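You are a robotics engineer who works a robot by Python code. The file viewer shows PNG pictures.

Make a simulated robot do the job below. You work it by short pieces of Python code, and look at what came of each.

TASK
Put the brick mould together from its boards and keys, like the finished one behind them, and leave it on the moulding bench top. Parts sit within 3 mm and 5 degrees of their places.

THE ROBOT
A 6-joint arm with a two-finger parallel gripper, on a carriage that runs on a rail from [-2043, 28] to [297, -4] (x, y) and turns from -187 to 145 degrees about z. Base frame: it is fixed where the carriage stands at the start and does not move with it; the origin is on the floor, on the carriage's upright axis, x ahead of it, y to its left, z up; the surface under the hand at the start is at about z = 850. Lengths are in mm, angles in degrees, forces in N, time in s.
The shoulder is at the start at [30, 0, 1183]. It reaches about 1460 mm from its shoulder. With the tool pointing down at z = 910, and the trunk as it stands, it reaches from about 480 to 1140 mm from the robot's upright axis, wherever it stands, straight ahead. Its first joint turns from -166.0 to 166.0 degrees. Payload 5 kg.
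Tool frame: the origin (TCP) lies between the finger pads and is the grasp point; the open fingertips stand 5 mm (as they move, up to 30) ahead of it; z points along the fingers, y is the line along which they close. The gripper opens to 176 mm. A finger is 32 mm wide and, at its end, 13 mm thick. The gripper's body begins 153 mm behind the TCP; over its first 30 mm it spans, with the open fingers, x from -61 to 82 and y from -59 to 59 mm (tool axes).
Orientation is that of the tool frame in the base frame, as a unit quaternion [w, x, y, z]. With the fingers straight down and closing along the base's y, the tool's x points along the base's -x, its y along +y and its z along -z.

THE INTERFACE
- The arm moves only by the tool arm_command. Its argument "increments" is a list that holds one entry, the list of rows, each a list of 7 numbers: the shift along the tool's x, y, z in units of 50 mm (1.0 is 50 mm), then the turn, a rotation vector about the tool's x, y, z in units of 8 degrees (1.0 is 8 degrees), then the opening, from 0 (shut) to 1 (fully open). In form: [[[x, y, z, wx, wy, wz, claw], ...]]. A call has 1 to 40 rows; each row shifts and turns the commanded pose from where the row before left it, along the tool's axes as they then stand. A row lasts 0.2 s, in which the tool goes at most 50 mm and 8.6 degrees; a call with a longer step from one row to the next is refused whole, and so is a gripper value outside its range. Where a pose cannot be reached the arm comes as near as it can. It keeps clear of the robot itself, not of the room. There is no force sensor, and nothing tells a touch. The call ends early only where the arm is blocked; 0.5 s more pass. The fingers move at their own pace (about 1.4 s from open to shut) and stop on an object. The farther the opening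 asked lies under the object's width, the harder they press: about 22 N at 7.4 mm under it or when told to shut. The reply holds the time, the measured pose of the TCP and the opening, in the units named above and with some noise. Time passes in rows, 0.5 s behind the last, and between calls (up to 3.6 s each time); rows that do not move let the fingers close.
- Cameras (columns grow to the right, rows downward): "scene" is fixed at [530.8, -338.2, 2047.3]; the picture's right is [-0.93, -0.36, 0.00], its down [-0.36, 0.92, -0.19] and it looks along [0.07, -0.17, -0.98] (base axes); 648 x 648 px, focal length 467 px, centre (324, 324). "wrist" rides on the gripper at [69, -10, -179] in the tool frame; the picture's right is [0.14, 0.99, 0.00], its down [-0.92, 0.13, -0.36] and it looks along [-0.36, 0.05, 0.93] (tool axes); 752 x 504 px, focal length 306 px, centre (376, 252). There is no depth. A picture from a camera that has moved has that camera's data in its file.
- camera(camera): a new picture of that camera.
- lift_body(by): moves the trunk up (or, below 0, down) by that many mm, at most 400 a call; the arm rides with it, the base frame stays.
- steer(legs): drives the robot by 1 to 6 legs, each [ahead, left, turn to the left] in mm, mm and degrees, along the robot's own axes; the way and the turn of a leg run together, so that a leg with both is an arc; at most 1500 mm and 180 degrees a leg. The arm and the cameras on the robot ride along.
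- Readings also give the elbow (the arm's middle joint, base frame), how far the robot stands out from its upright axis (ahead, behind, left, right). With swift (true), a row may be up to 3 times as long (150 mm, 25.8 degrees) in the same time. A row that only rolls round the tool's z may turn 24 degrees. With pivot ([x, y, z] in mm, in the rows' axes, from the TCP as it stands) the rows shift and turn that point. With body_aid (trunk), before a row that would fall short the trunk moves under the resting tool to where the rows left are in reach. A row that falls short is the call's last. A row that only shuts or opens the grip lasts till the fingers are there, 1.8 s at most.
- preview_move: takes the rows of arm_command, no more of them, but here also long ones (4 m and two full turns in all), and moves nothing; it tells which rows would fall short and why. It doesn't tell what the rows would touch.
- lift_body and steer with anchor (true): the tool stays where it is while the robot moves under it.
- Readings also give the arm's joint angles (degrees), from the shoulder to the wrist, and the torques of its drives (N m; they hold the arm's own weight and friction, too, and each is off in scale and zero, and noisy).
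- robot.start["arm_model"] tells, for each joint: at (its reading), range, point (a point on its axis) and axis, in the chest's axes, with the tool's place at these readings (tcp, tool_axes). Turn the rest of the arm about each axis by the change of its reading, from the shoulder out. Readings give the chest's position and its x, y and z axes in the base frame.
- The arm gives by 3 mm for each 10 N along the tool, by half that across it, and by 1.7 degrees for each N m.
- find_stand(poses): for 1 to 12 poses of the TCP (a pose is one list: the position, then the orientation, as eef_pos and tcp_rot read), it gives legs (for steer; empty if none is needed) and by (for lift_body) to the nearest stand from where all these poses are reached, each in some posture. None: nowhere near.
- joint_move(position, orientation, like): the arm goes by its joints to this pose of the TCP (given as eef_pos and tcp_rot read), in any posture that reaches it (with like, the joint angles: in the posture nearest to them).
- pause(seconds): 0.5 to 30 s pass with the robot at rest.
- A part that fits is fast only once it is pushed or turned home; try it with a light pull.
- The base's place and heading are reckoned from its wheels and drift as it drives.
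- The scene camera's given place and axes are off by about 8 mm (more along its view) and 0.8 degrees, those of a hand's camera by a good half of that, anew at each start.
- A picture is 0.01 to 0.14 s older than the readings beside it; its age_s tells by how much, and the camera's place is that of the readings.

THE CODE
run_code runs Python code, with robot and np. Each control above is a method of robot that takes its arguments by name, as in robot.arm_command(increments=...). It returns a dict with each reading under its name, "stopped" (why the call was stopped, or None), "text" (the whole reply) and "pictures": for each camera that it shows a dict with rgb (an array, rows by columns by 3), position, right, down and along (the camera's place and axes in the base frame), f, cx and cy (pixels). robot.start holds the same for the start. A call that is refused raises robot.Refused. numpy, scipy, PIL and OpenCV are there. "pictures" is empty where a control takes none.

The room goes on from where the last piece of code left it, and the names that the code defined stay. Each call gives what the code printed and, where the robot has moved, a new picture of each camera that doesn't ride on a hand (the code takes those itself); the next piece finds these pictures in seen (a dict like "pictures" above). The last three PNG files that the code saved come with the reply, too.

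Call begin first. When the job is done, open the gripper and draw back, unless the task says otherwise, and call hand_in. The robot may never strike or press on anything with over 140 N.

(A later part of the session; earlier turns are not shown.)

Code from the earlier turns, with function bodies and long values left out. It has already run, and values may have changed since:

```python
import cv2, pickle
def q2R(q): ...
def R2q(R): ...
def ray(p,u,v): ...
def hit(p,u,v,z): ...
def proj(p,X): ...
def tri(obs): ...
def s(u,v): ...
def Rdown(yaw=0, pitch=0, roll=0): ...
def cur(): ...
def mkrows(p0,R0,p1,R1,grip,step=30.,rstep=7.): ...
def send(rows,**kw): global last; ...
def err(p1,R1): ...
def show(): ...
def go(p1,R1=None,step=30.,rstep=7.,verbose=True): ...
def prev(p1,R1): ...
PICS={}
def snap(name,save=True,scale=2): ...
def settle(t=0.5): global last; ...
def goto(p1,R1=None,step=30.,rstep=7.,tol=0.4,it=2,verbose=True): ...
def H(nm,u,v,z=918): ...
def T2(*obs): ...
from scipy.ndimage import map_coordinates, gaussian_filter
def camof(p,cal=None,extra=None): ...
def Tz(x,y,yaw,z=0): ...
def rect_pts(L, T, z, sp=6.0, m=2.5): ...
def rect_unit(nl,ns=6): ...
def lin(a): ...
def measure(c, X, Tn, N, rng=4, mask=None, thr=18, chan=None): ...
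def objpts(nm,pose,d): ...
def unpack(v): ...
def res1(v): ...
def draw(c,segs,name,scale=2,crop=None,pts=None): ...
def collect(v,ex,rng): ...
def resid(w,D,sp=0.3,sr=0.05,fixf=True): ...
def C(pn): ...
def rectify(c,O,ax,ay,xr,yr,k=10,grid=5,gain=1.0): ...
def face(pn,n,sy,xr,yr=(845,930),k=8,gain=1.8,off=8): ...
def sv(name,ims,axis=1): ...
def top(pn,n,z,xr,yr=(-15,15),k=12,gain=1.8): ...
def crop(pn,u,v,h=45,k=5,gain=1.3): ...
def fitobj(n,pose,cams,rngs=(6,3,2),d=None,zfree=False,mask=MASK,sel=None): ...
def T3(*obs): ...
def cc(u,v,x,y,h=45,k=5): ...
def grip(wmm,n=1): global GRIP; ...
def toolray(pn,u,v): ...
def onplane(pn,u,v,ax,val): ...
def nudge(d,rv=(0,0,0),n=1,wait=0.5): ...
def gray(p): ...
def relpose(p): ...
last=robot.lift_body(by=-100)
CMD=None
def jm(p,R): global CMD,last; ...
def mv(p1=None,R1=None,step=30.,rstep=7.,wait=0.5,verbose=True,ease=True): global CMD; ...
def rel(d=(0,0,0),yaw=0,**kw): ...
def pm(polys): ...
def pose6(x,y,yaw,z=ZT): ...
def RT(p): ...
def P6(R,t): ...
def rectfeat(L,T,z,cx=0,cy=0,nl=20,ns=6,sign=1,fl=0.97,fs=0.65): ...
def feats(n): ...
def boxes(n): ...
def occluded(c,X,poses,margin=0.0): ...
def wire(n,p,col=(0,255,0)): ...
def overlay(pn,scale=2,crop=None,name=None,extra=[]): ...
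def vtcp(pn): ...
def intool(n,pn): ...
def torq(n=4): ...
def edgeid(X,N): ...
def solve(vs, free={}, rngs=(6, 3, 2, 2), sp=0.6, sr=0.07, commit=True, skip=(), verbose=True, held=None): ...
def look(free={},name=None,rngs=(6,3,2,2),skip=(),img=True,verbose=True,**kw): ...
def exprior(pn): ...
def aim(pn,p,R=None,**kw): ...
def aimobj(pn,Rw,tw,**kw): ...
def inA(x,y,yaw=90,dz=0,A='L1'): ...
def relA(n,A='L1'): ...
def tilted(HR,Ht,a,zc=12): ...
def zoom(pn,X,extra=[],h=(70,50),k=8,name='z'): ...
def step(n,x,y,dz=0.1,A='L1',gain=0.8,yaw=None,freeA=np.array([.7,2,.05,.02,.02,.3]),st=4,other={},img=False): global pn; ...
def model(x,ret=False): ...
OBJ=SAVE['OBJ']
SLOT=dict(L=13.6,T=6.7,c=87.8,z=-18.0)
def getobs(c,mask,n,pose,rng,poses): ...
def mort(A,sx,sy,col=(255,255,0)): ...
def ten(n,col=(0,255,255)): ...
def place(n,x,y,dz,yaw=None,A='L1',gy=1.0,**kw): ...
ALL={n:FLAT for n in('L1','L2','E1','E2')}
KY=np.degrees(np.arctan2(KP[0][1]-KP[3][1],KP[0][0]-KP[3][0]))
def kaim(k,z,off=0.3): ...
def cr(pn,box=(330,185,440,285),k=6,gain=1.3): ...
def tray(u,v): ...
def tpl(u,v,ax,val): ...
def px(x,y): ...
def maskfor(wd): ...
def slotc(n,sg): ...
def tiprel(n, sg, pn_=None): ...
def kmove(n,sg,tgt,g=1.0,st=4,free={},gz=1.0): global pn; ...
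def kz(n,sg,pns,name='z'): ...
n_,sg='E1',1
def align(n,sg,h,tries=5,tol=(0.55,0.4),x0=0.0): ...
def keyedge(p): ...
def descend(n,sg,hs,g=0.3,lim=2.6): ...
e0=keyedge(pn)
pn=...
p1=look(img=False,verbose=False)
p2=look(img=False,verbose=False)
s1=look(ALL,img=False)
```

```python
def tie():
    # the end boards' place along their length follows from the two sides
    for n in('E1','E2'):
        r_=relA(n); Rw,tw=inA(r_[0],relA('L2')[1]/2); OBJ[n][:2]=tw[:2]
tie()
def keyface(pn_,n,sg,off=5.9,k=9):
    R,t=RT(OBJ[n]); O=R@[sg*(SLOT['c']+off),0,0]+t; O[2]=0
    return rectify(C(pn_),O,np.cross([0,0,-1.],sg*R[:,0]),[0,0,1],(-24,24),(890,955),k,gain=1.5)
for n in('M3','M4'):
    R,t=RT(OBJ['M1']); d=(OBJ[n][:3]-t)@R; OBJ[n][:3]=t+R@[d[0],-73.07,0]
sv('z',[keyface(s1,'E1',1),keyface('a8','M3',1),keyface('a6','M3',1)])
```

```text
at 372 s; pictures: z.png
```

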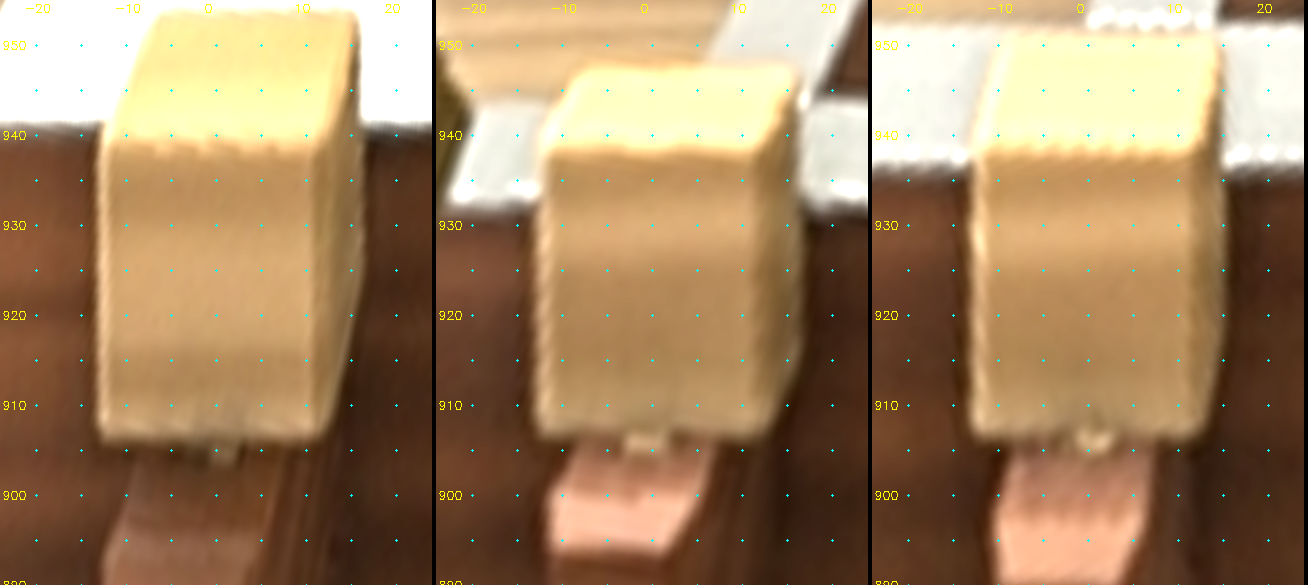

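```python
_feats=feats
def feats(n):
    if n.startswith('KP'): return [('key',np.array([[0,0,5000.]]),np.array([[1.,0,0]]),np.array([[0,1.,0]]))]
    return _feats(n)
def placed(name,n,sg):
    s_=slotc(n,sg); OBJ[name]=np.array([s_[0],s_[1],938.3,0,0,OBJ[n][5]-90])
placed('KP1','E1',1)
def over_key(k,yaw):
    global pn
    mv(np.r_[OBJ[k][:2],1030],Rdown(yaw),step=25,rstep=6); pn=look(img=False,verbose=False)
    aim(pn,kaim(k,985,0.4),step=12,verbose=False); pn=look(img=False,verbose=False)
    aim(pn,kaim(k,970,0.4),step=6,verbose=False); pn=look(img=False,verbose=False,skip=(k,)); print(P6(*intool(k,pn)))
def down_key(k):
    global pn
    for i in range(6):
        tp,_=vtcp(pn); e=kaim(k,955.5,0.4)-tp; t_=intool(k,pn)[1]
        if i>0 and abs(t_[1]-0.4)<0.55 and abs(t_[0])<1.0 and abs(e[2])<1.2: break
        rel(e*[0.6,0.6,1.0 if i==0 else 0.6],step=4,verbose=False); pn=look(img=False,verbose=False,skip=(k,)); print('   key in tool',intool(k,pn)[1])
mv([730,-440,1030],Rdown(-94.4),step=20,rstep=5)
over_key('K2',KY-90); p0_=pn; down_key('K2')
sv('z',[cr(p0_),cr(pn)])
```

```text
mv [ 730. -440. 1030.] read-cmd [ 1.4  0.9 -0.8] [-0.09 -0.24  0.1 ] w 36.2
mv [ 414.21 -496.28 1030.  ] read-cmd [ 2.29  1.08 -0.9 ] [-0.1  -0.06 -0.11] w 36.2
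v127 vision tcp [ 415.47 -494.93 1028.  ] -cmd [ 1.26  1.36 -2.  ] [ 0.11 -0.07 -0.12]
v128 vision tcp [ 413.67 -497.5   985.42] -cmd [ 1.06 -0.07 -1.58] [ 0.1  -0.06 -0.12]
v129 vision tcp [ 413.76 -497.03  970.01] -cmd [ 0.94 -1.03 -1.57] [ 0.16  0.07 -0.17]
[  0.82   0.06  32.05 179.84  -0.06  89.6 ]
v130 vision tcp [ 414.45 -495.95  956.93] -cmd [ 1.56 -0.52 -0.14] [ 0.15  0.08 -0.18]
   key in tool [-0.43  0.03 18.97]
v131 vision tcp [ 414.07 -495.99  955.21] -cmd [ 1.53 -0.49 -1.  ] [ 0.18 -0.05 -0.14]
   key in tool [-0.23  0.3  17.25]
at 384 s; pictures: scene, z.png
```

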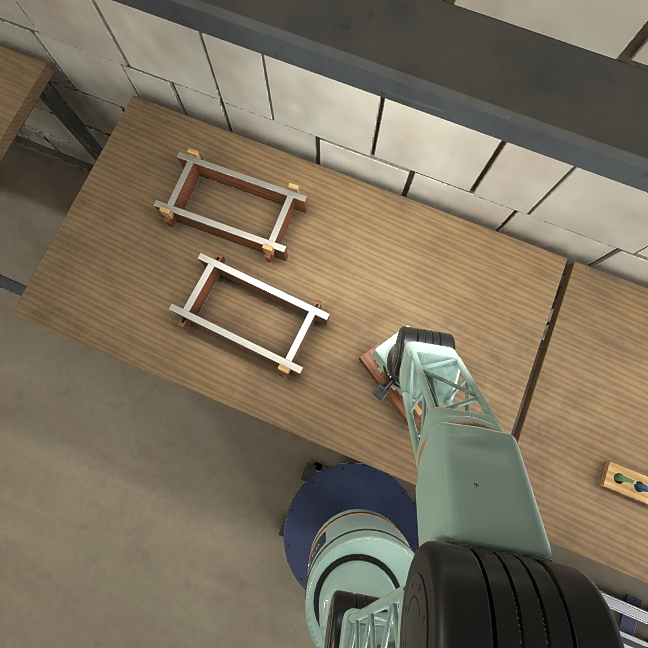

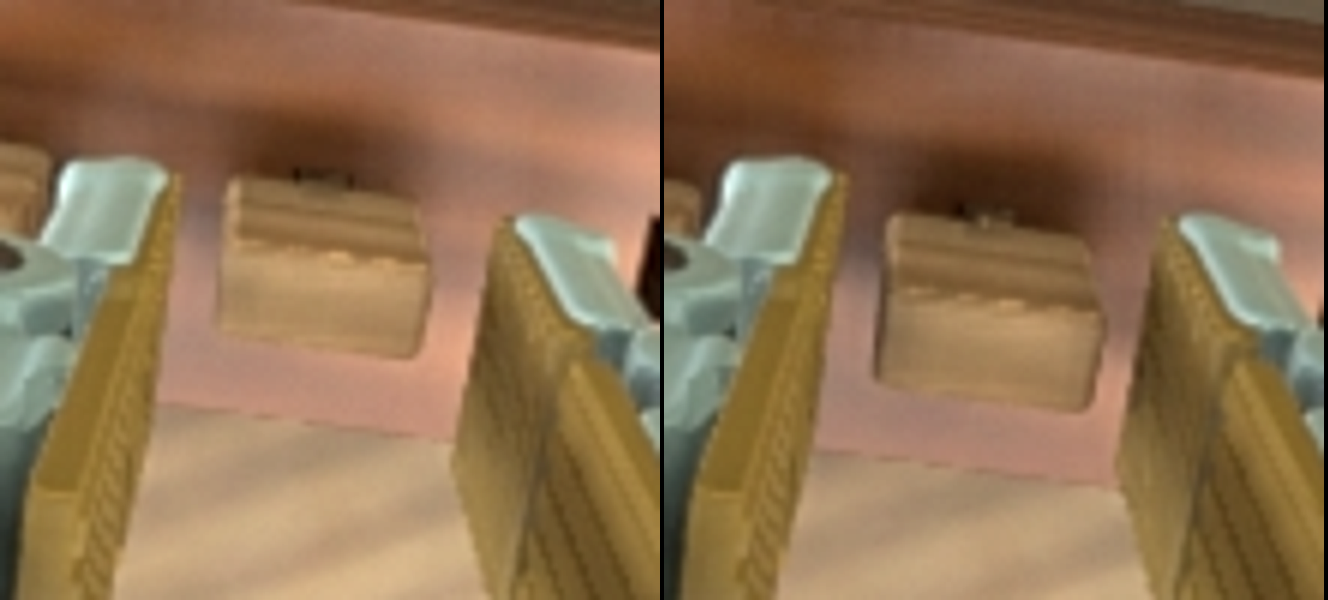

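```python
def pull_key(k):
    global pn,PICKZ
    grip(29); grip(0); settle(2.0); pn=look(img=False,verbose=False,skip=(k,)); PICKZ=vtcp(pn)[0][2]; print('width',last['gripper_width'],'pick z',PICKZ)
    del OBJ[k]
    rel((0,0,8),step=2,verbose=False); rel((0,0,42),step=4,verbose=False); rel((0,0,37),step=10,verbose=False)
    pn=look(img=False,verbose=False)
def keycmp(p,name='z'):
    ims=[]
    for q in ('v105',p):
        a=cr(q,(360,195,415,260),12,1.4)
        for x in range(0,660,60):
            for y in range(0,780,60): cv2.circle(a,(x,y),1,(0,255,255),-1)
        ims.append(a)
    sv(name,ims)
pull_key('K2'); keycmp(pn)
```

```text
v132 vision tcp [ 414.08 -495.92  955.22] -cmd [ 1.54 -0.42 -0.99] [ 0.17 -0.05 -0.15]
width 26.3 pick z 955.2236115141379
v133 vision tcp [ 413.12 -496.02 1042.3 ] -cmd [ 0.58 -0.51 -0.91] [ 0.11 -0.13 -0.14]
at 395 s; pictures: scene, z.png
```

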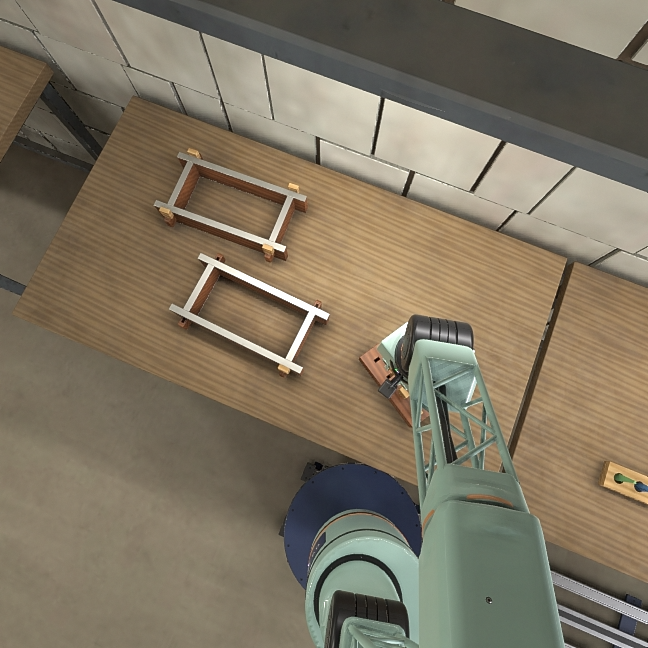

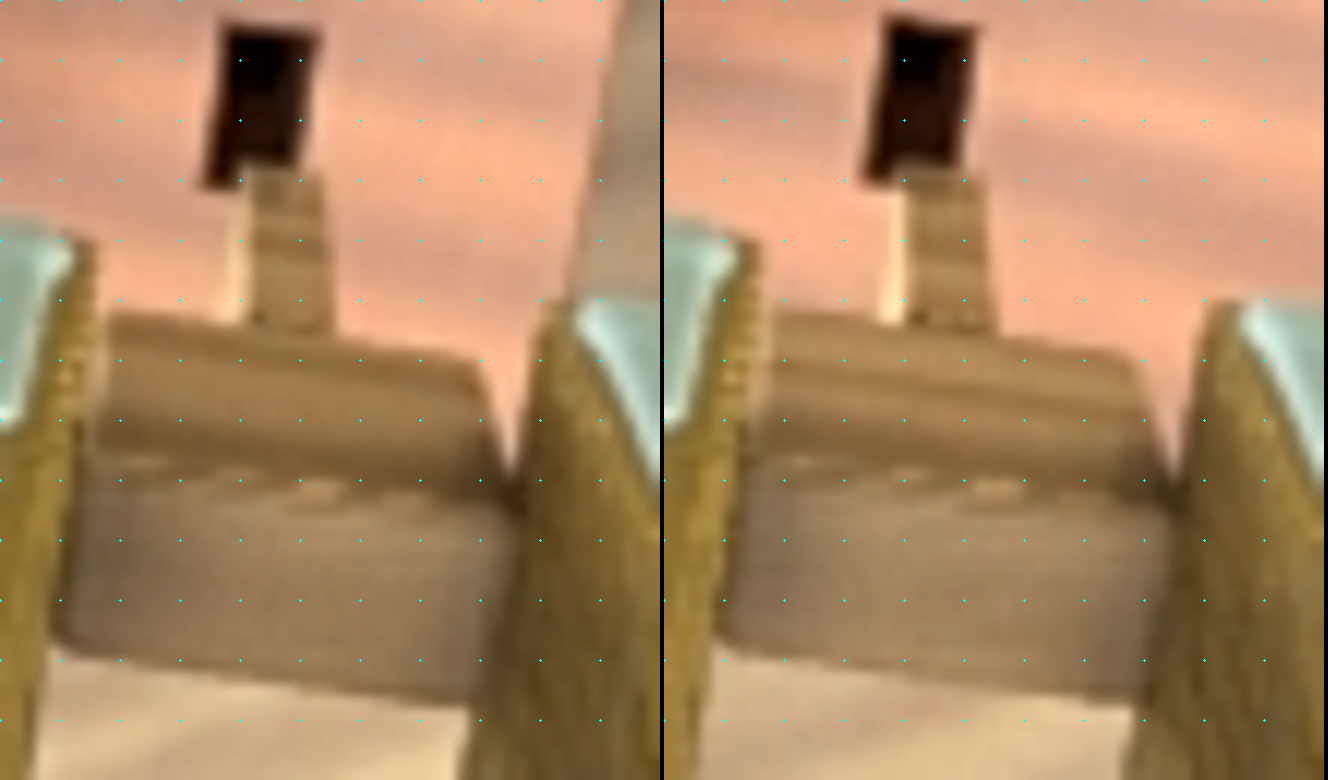

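```python
TIP=np.array([-0.2,0.7,93.9])
def approach(n,sg):
    global pn
    s_=slotc(n,sg); yw=OBJ[n][5]+180*(sg>0); yw=(yw+180)%360-180; R,_=RT(OBJ[n])
    mv(np.r_[s_[:2]+2*sg*R[:2,0],1047],Rdown(yw),step=15,rstep=3); pn=look(img=False); print(tiprel(n,sg)[0])
    kmove(n,sg,(3,0,28),g=0.8); kmove(n,sg,(2.2,0,12),g=0.6)
    p1=pn; ok=align(n,sg,6.5,tries=7); print('aligned',ok); kz(n,sg,[p1,pn]); return ok
n_,sg='E2',1
approach(n_,sg); overlay(pn);
```

```text
mv [ 937.64 -436.94 1047.  ] read-cmd [ 1.56 -0.86 -1.1 ] [-0.26 -0.4   0.08] w 26.3
pts/med px {'L1': (94, 0.1), 'L2': (94, 0.13), 'E1': (55, 0.17), 'E2': (38, 0.15), 'M1': (68, 0.15), 'M2': (91, 0.15), 'M3': (6, 0.22), 'M4': (26, 0.14)}
v134 vision tcp [ 938.1  -436.1  1046.23] -cmd [ 0.46  0.84 -0.77] [-0.31 -0.25  0.04]
[ 2.2   1.54 46.81]
v135 vision tcp [ 937.44 -436.26 1027.36] -cmd [ 0.98 -0.06 -0.83] [-0.31 -0.24  0.05]
    tip rel [ 1.99  0.87 27.94]
v136 vision tcp [ 936.86 -434.47 1011.56] -cmd [ 0.91  1.57 -0.69] [-0.32 -0.24  0.05]
    tip rel [ 3.71  0.17 12.14]
v137 vision tcp [ 937.79 -437.78 1007.37] -cmd [ 2.16  0.83 -0.37] [-0.34 -0.23  0.04]
    tip rel [0.45 1.34 7.95]
v138 vision tcp [ 936.4  -437.93 1005.96] -cmd [ 1.73  0.92 -0.62] [-0.21 -0.28  0.05]
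    tip rel [0.41 0.03 6.54]
aligned True
at 409 s; pictures: scene, z.png, v138.png
```

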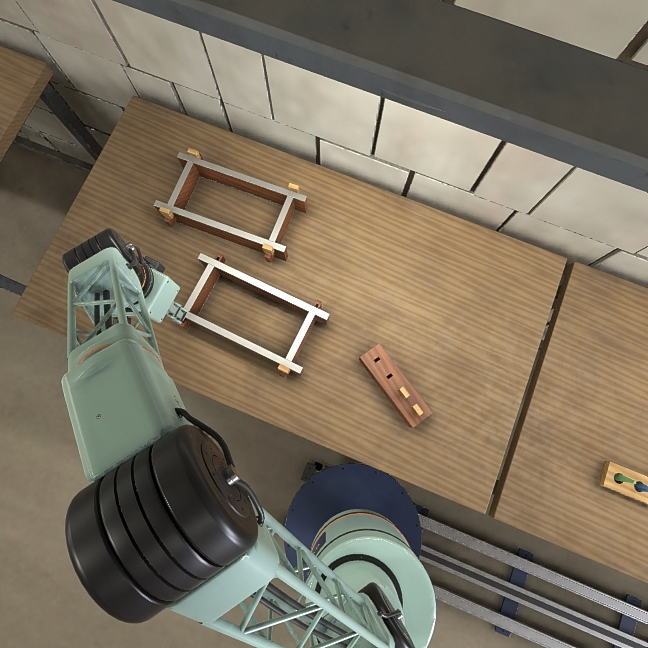

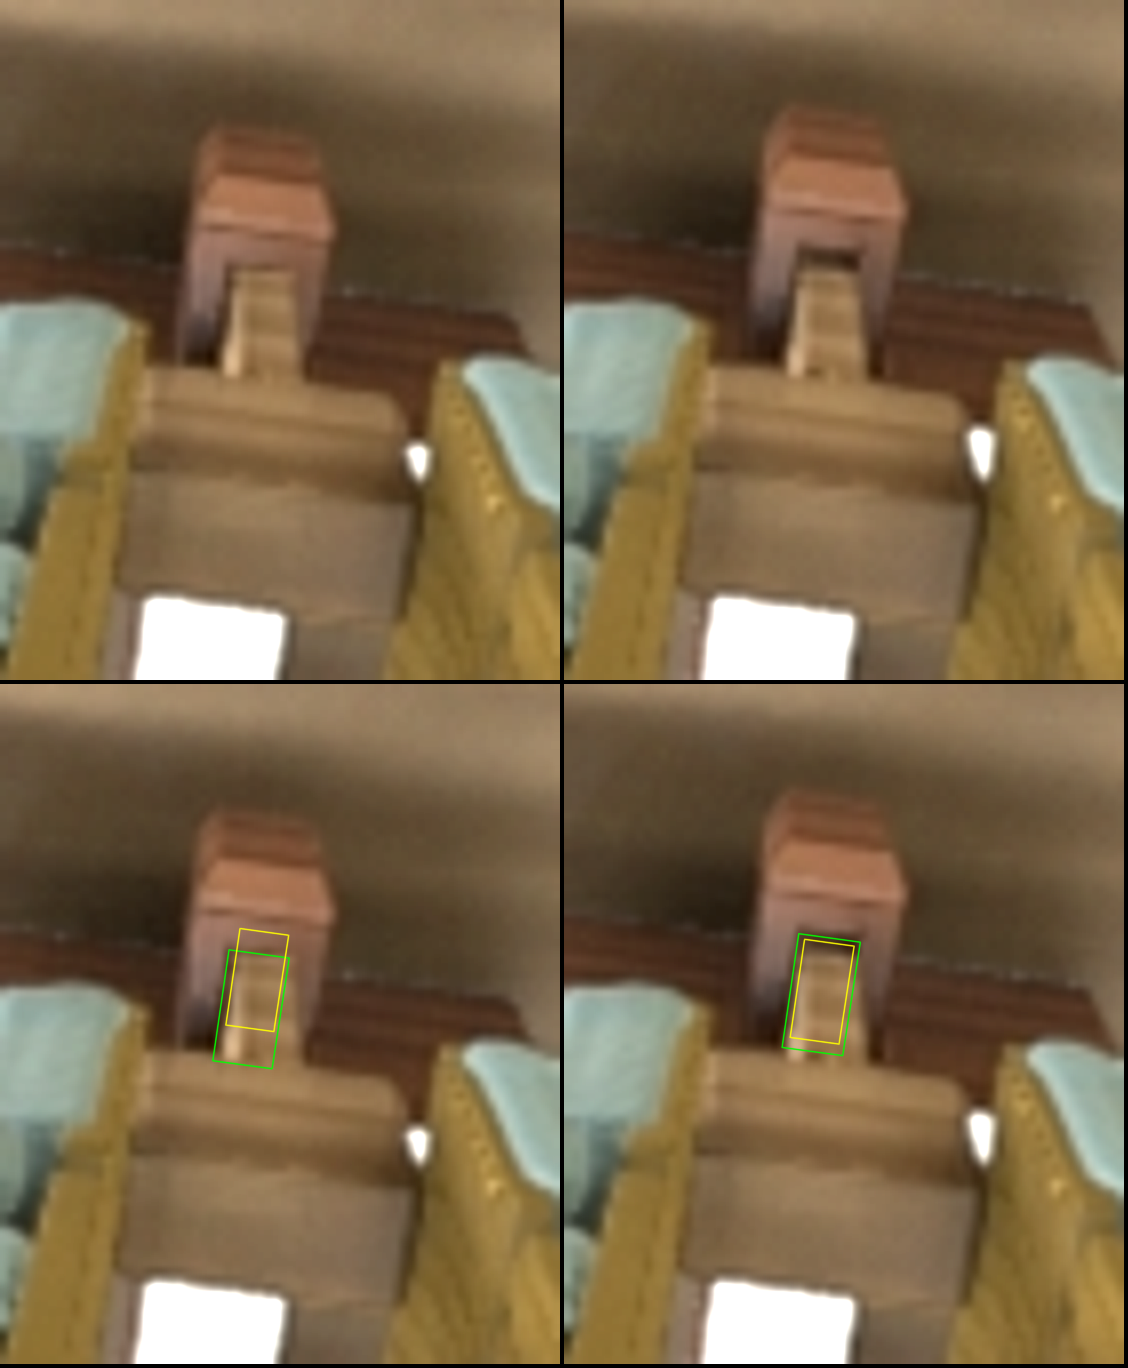

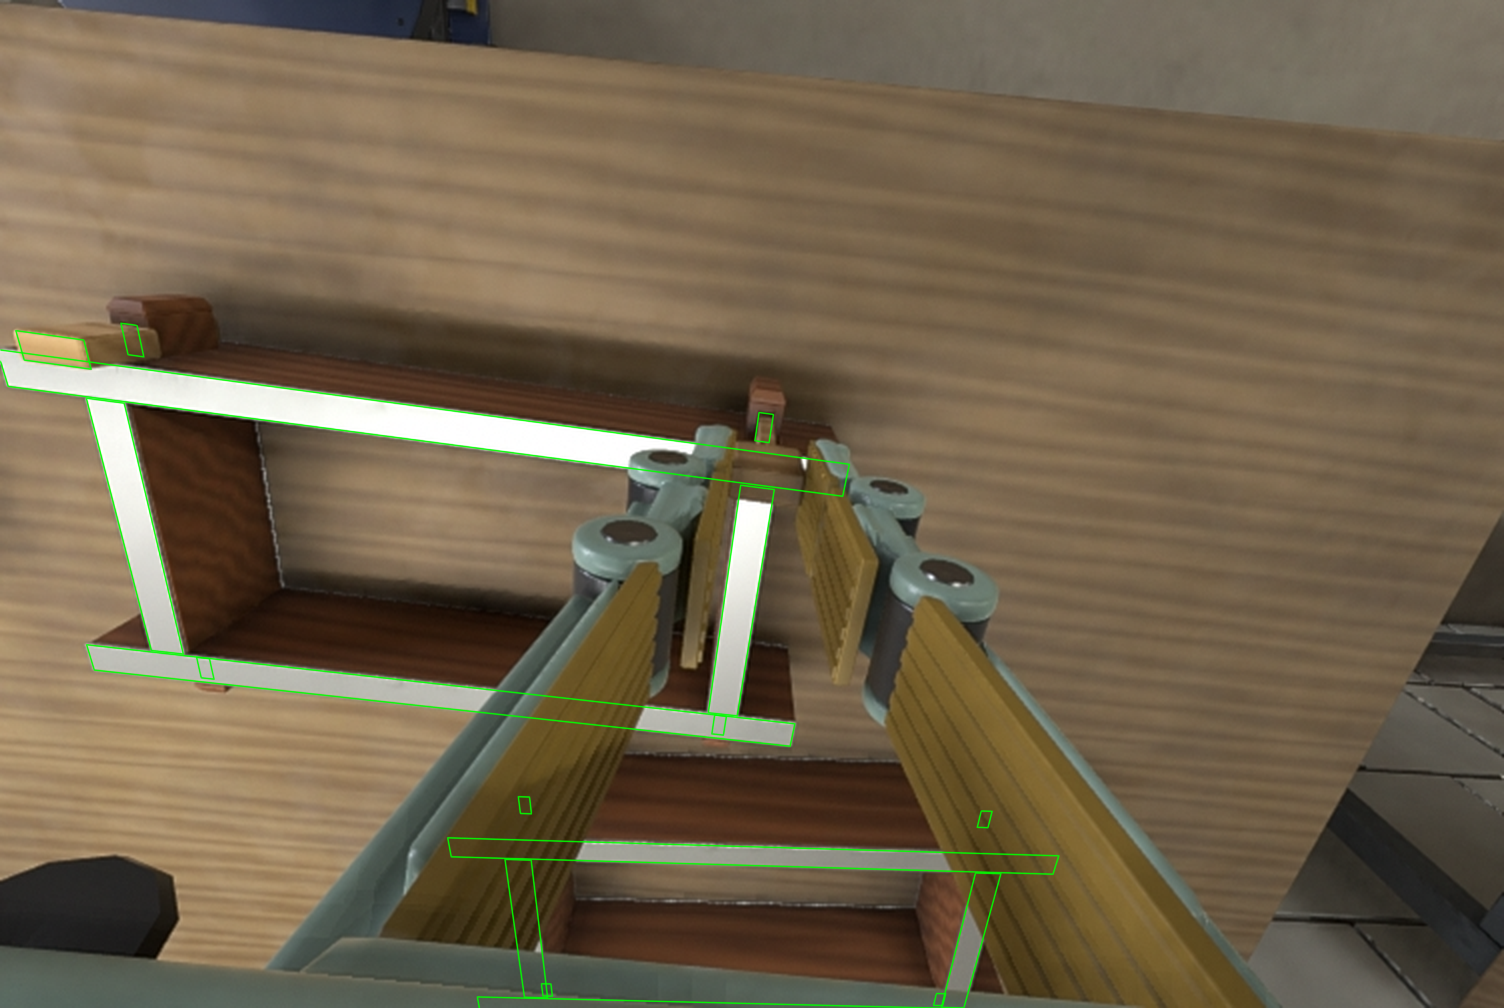

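```python
TIP[0]-=0.4
p1=pn; ok=descend(n_,sg,(3,0,-3,-6,-10),g=0.3,lim=2.8); kz(n_,sg,[p1,pn]); print(ok)
```

```text
v139 vision tcp [ 936.57 -437.8  1002.76] -cmd [ 1.9   1.06 -0.29] [-0.35 -0.24  0.05]
    tip rel [-0.08  0.14  3.34]
    held back 0.33 key edge 0.03 T [-0.32, -61.23, -0.69, -19.75, -0.17, 0.5, 0.06]
v140 vision tcp [ 936.2  -438.21  999.24] -cmd [ 1.57  0.62 -0.8 ] [-0.3  -0.25  0.06]
    tip rel [-0.43 -0.2  -0.18]
    held back -0.18 key edge 0.03 T [0.65, -60.97, 0.08, -20.36, -0.31, 0.3, -0.08]
v141 vision tcp [ 936.21 -438.13  995.67] -cmd [ 1.51  0.57 -1.37] [-0.35 -0.24  0.06]
    tip rel [-0.44 -0.2  -3.75]
    held back -0.75 key edge 0.03 T [1.19, -61.76, -0.07, -21.37, -0.1, 0.42, -0.02]
v142 vision tcp [ 936.23 -437.38  993.18] -cmd [ 1.46  1.2  -0.85] [-0.32 -0.25  0.02]
    tip rel [ 0.36 -0.22 -6.23]
    held back -0.23 key edge 0.04 T [0.14, -60.96, 0.82, -19.98, -0.31, 0.6, -0.06]
v143 vision tcp [ 936.02 -438.31  989.36] -cmd [ 1.2   0.39 -0.68] [-0.22 -0.29  0.04]
    tip rel [ -0.42  -0.31 -10.06]
    held back -0.06 key edge 0.01 T [2.49, -60.08, -0.3, -19.86, -0.49, 0.49, 0.17]
True
at 416 s; pictures: scene, z.png
```

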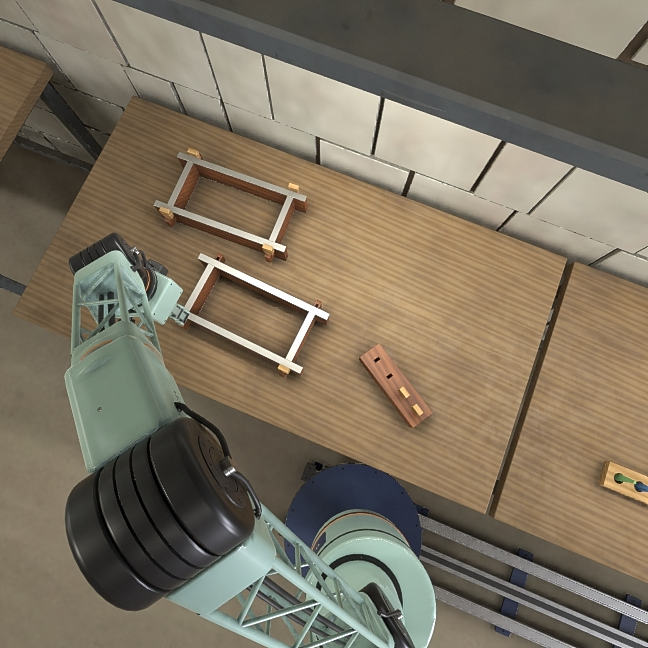

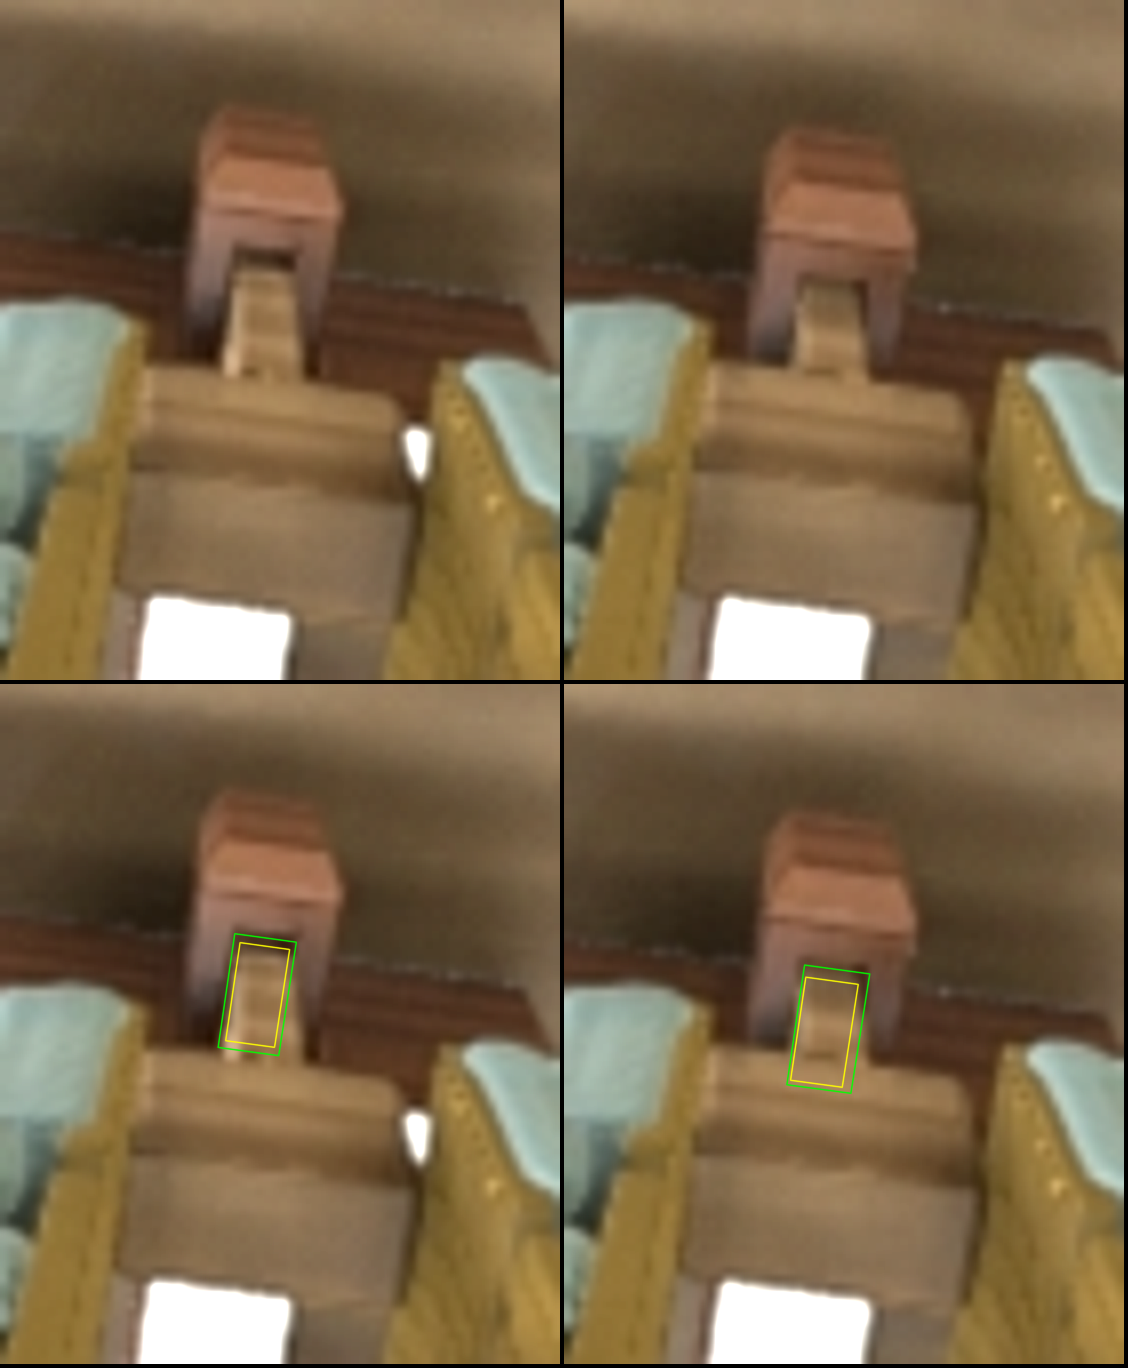

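```python
def home(n,sg,over=3.0):
    global pn
    e0=keyedge(pn); z0=(vtcp(pn)[0]-CMD[0])[2]
    for i in range(8):
        rel((0,0,-1.5),step=1,verbose=False); pn=look(img=False,verbose=False)
        off=(vtcp(pn)[0]-CMD[0])[2]-z0; print('    ',tiprel(n,sg)[0],'held back',round(off,2),'edge',round(keyedge(pn)-e0,2),last['joint torques'])
        if off>over or abs(keyedge(pn)-e0)>0.5: break
    return off
ok=descend(n_,sg,(-16,-22,-28,-34,-39),g=0.4,lim=2.8)
if ok:
    off=home(n_,sg,4.5); p1=pn
    rel((0,0,off+3),step=1.5,verbose=False); pn=look(img=False,verbose=False); print('pull',tiprel(n_,sg)[0],keyedge(pn)-keyedge(p1),last['joint torques'])
    kz(n_,sg,[p1,pn])
```

```text
v144 vision tcp [ 936.11 -438.16  983.32] -cmd [ 1.15  0.38 -0.79] [-0.3  -0.28  0.04]
    tip rel [ -0.38  -0.25 -16.1 ]
    held back -0.1 key edge 0.81 T [1.13, -61.34, -0.18, -20.05, -0.37, 0.47, -0.1]
resistance
at 418 s; pictures: scene
```

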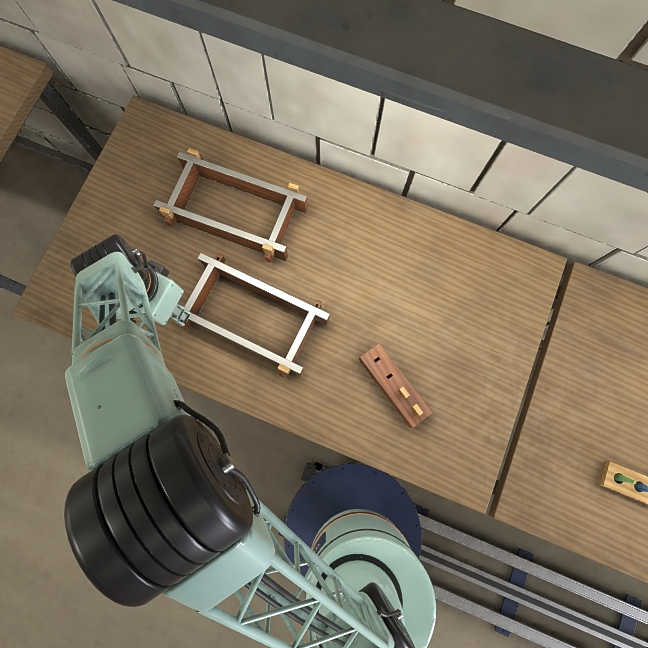

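```python
kz(n_,sg,['v143','v144']); print(keyedge('v143'),keyedge('v144'))
```

```text
250.71601382488478 251.5229920294298
at 418 s; pictures: z.png
```

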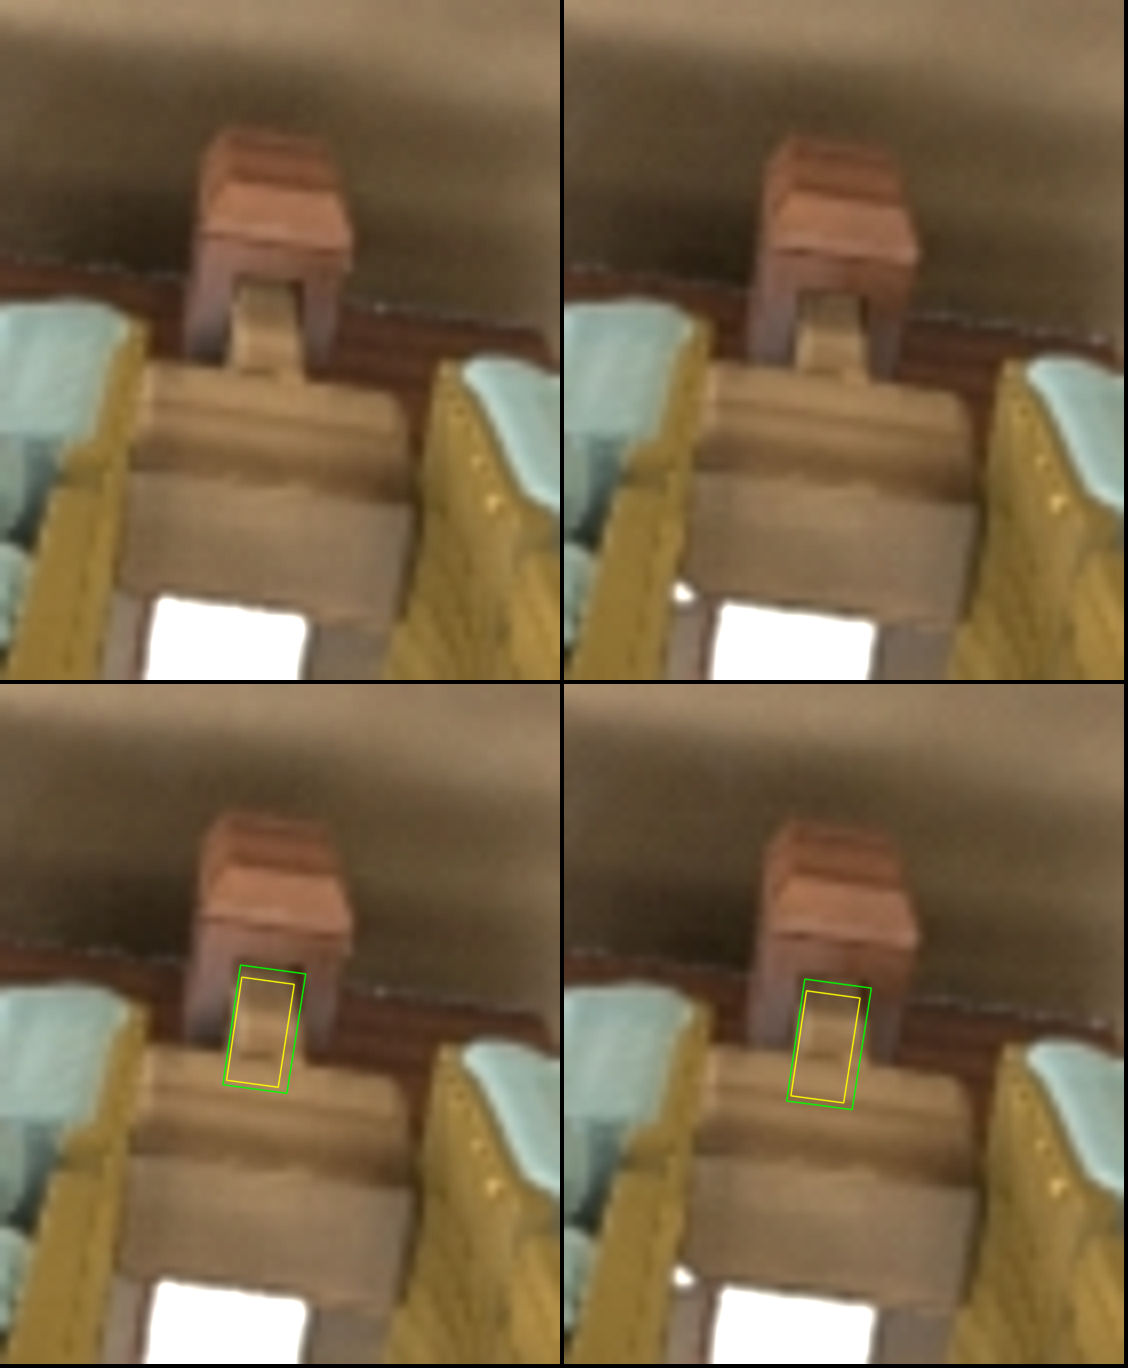

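```python
KREF=[pn]
def keyedge(p):
    def prof(q):
        g=PICS[q]['rgb'][:,:,1].astype(float); v=np.arange(224.5,243,0.1)
        u=np.arange(373,396); P=map_coordinates(g,[v[:,None]+(u[None,:]-384)*0.14,np.broadcast_to(u,(len(v),len(u)))],order=3).mean(1)
        return np.gradient(gaussian_filter(np.log(P),4))
    a=prof(KREF[0]); b=prof(p); n=len(a)
    sc=[np.corrcoef(a[20:n-20],b[20+s_:n-20+s_])[0,1] for s_ in range(-20,21)]
    return (np.argmax(sc)-20)*0.1
print([keyedge(f'v{i}') for i in range(138,145)])
ok=descend(n_,sg,(-22,-28,-34,-39),g=0.4,lim=2.8)
if ok:
    off=home(n_,sg,4.5); p1=pn
    rel((0,0,off+3),step=1.5,verbose=False); pn=look(img=False,verbose=False); print('pull',tiprel(n_,sg)[0],keyedge(pn)-keyedge(p1),last['joint torques'])
    kz(n_,sg,[p1,pn])
```

```text
[np.float64(0.1), np.float64(0.0), np.float64(0.0), np.float64(0.0), np.float64(0.1), np.float64(0.1), np.float64(0.0)]
v145 vision tcp [ 936.97 -438.5   977.75] -cmd [ 1.9  -0.11 -0.46] [-0.1  -0.07  0.01]
    tip rel [ -0.36   0.28 -21.68]
    held back 0.33 key edge 0.1 T [0.12, -60.7, -0.3, -20.36, -0.12, 0.46, 0.05]
v146 vision tcp [ 936.94 -438.27  971.86] -cmd [ 1.97 -0.03 -0.36] [-0.1  -0.09  0.04]
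    tip rel [ -0.13   0.25 -27.57]
    held back 0.43 key edge 0.0 T [1.41, -61.92, -1.44, -19.67, -0.31, 0.36, 0.03]
v147 vision tcp [ 936.93 -438.35  966.  ] -cmd [ 2.05 -0.17 -0.22] [-0.08 -0.05  0.  ]
    tip rel [ -0.19   0.19 -33.43]
    held back 0.57 key edge 0.0 T [1.41, -62.36, 0.63, -19.12, -0.26, 0.03, 0.0]
v148 vision tcp [ 936.63 -438.32  959.61] -cmd [ 1.83 -0.22 -1.6 ] [-0.08 -0.01  0.  ]
    tip rel [ -0.19  -0.18 -39.82]
    held back -0.82 key edge 0.0 T [1.69, -61.34, 0.02, -19.3, -0.2, 0.28, -0.06]
v149 vision tcp [ 936.67 -438.24  958.51] -cmd [ 1.87 -0.14 -1.2 ] [-0.09 -0.04  0.02]
     [ -0.11  -0.09 -40.91] held back 0.4 edge 0.0 [1.14, -62.8, -0.12, -19.55, -0.31, 0.44, -0.23]
v150 vision tcp [ 936.63 -438.25  957.57] -cmd [ 1.83 -0.15 -0.64] [-0.1  -0.05  0.03]
     [ -0.16  -0.12 -41.85] held back 0.96 edge 0.0 [1.63, -62.92, -0.52, -18.65, -0.1, 0.55, -0.07]
v151 vision tcp [ 936.65 -438.28  957.53] -cmd [ 1.85 -0.18  0.81] [-0.13 -0.03  0.02]
     [ -0.23  -0.12 -41.9 ] held back 2.42 edge 0.0 [0.14, -61.85, -1.51, -18.03, -0.11, 0.35, 0.17]
v152 vision tcp [ 936.66 -438.2   957.39] -cmd [ 1.86 -0.1   2.18] [-0.18 -0.03  0.01]
     [ -0.23  -0.12 -42.03] held back 3.78 edge 0.0 [1.54, -54.87, -0.67, -16.09, -0.36, 0.23, 0.03]
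v153 vision tcp [ 937.04 -438.09  957.29] -cmd [2.24 0.01 3.58] [-0.2  -0.04  0.04]
     [ -0.13   0.28 -42.14] held back 5.18 edge 0.0 [0.02, -53.03, 0.18, -15.81, -0.03, -0.07, -0.05]
v154 vision tcp [ 936.75 -438.2   961.27] -cmd [ 1.95 -0.1  -0.62] [-0.08 -0.1   0.03]
pull [ -0.05   0.08 -38.15] 0.0 [1.24, -61.89, -0.1, -19.53, -0.4, 0.51, -0.03]
at 432 s; pictures: scene, z.png
```

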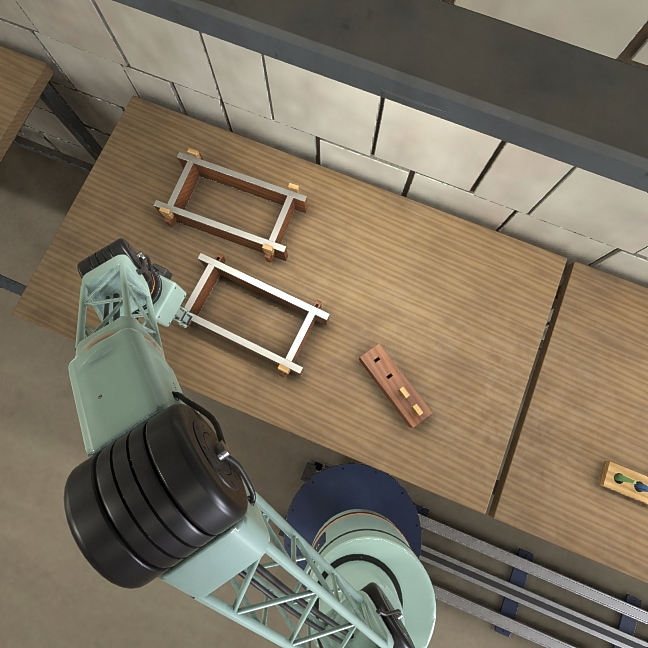

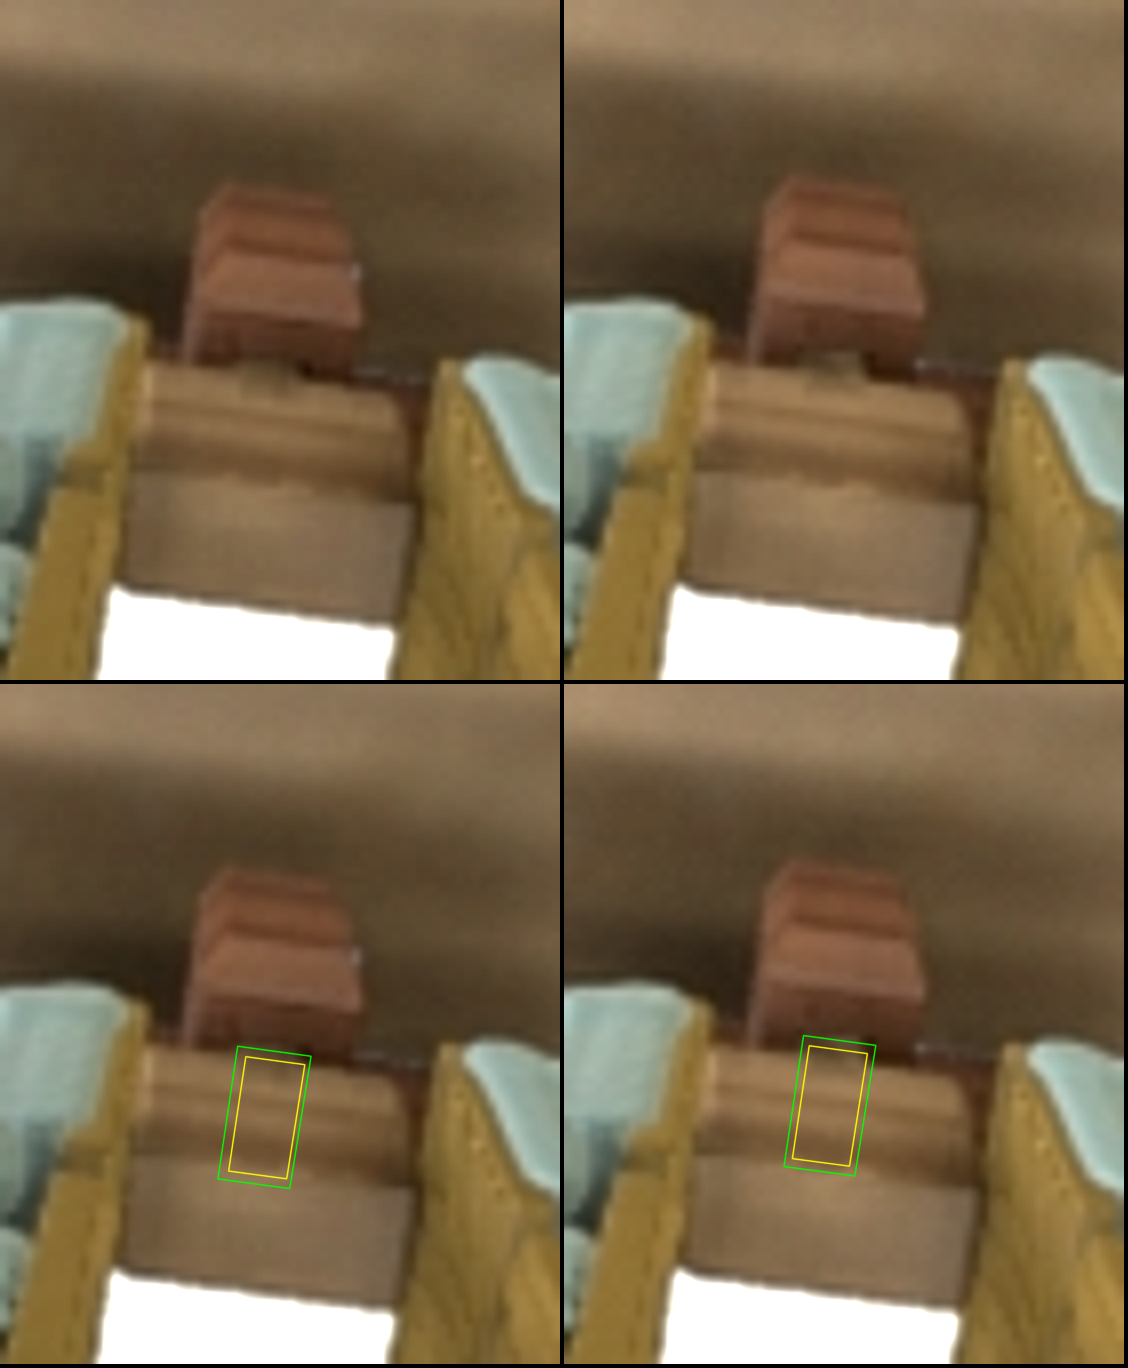

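```python
def finish(n,sg,name):
    global pn
    off=home(n,sg,2.0); rel((0,0,off-0.6),step=1.5,verbose=False); grip(36); pn=look(img=False,verbose=False); pz=pn
    rel((0,0,20),step=5,verbose=False); rel((0,0,55),step=15,verbose=False); placed(name,n,sg); return pz
pz=finish(n_,sg,'KP2')
mv([700,-500,1035],Rdown(-10),step=25,rstep=7); pn=look(img=False)
over_key('K3',KY+90); p0_=pn
sv('z',[cr(pz),cr(p0_)]); overlay(pn);
```

```text
v155 vision tcp [ 936.79 -438.19  958.94] -cmd [ 1.99 -0.09 -1.45] [-0.09 -0.07  0.03]
     [ -0.05   0.07 -40.49] held back -0.83 edge 0.0 [1.46, -61.65, -0.75, -19.19, -0.25, 0.44, 0.12]
v156 vision tcp [ 936.76 -438.16  957.96] -cmd [ 1.96 -0.06 -0.93] [-0.09 -0.08  0.05]
     [ -0.02   0.06 -41.47] held back -0.31 edge 0.0 [-0.38, -61.87, 0.79, -19.82, -0.29, 0.51, -0.1]
v157 vision tcp [ 936.8  -437.7   957.49] -cmd [2.   0.4  0.09] [-0.17 -0.09  0.03]
     [  0.3    0.08 -41.94] held back 0.71 edge 0.0 [1.81, -59.43, -0.22, -18.98, -0.15, 0.39, -0.28]
v158 vision tcp [ 936.8  -437.74  957.37] -cmd [2.   0.36 1.48] [-0.2  -0.09  0.03]
     [  0.21   0.09 -42.05] held back 2.1 edge 0.0 [1.9, -56.0, 0.46, -15.83, -0.3, 0.43, 0.13]
v159 vision tcp [ 936.76 -437.75  955.47] -cmd [ 1.96  0.35 -1.92] [-0.16 -0.07  0.04]
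mv [ 700. -500. 1035.] read-cmd [ 3.3 -1.5  0.1] [-0.11  0.01 -0.1 ] w 36.0
pts/med px {'L1': (74, 0.18), 'L2': (83, 0.12), 'E1': (64, 0.27), 'E2': (52, 0.21), 'M1': (32, 0.21), 'M2': (92, 0.12), 'M3': (48, 0.09)}
v160 vision tcp [ 702.09 -501.25 1035.36] -cmd [ 2.09 -1.25  0.36] [-0.11  0.02 -0.12]
mv [ 372.3  -469.77 1030.  ] read-cmd [ 2.9  -1.93 -2.8 ] [ 0.06 -0.1   0.2 ] w 36.0
v161 vision tcp [ 374.66 -471.32 1026.57] -cmd [ 2.35 -1.55 -3.43] [ 0.23 -0.04  0.23]
v162 vision tcp [ 372.04 -470.54  985.23] -cmd [ 1.75 -2.11 -3.21] [ 0.24 -0.07  0.17]
v163 vision tcp [ 370.79 -469.23  970.86] -cmd [-0.1  -1.37 -2.34] [ 0.27 -0.07  0.24]
[ -0.2   -1.61  32.68 179.65  -0.09 -90.15]
at 452 s; pictures: scene, z.png, v163.png
```

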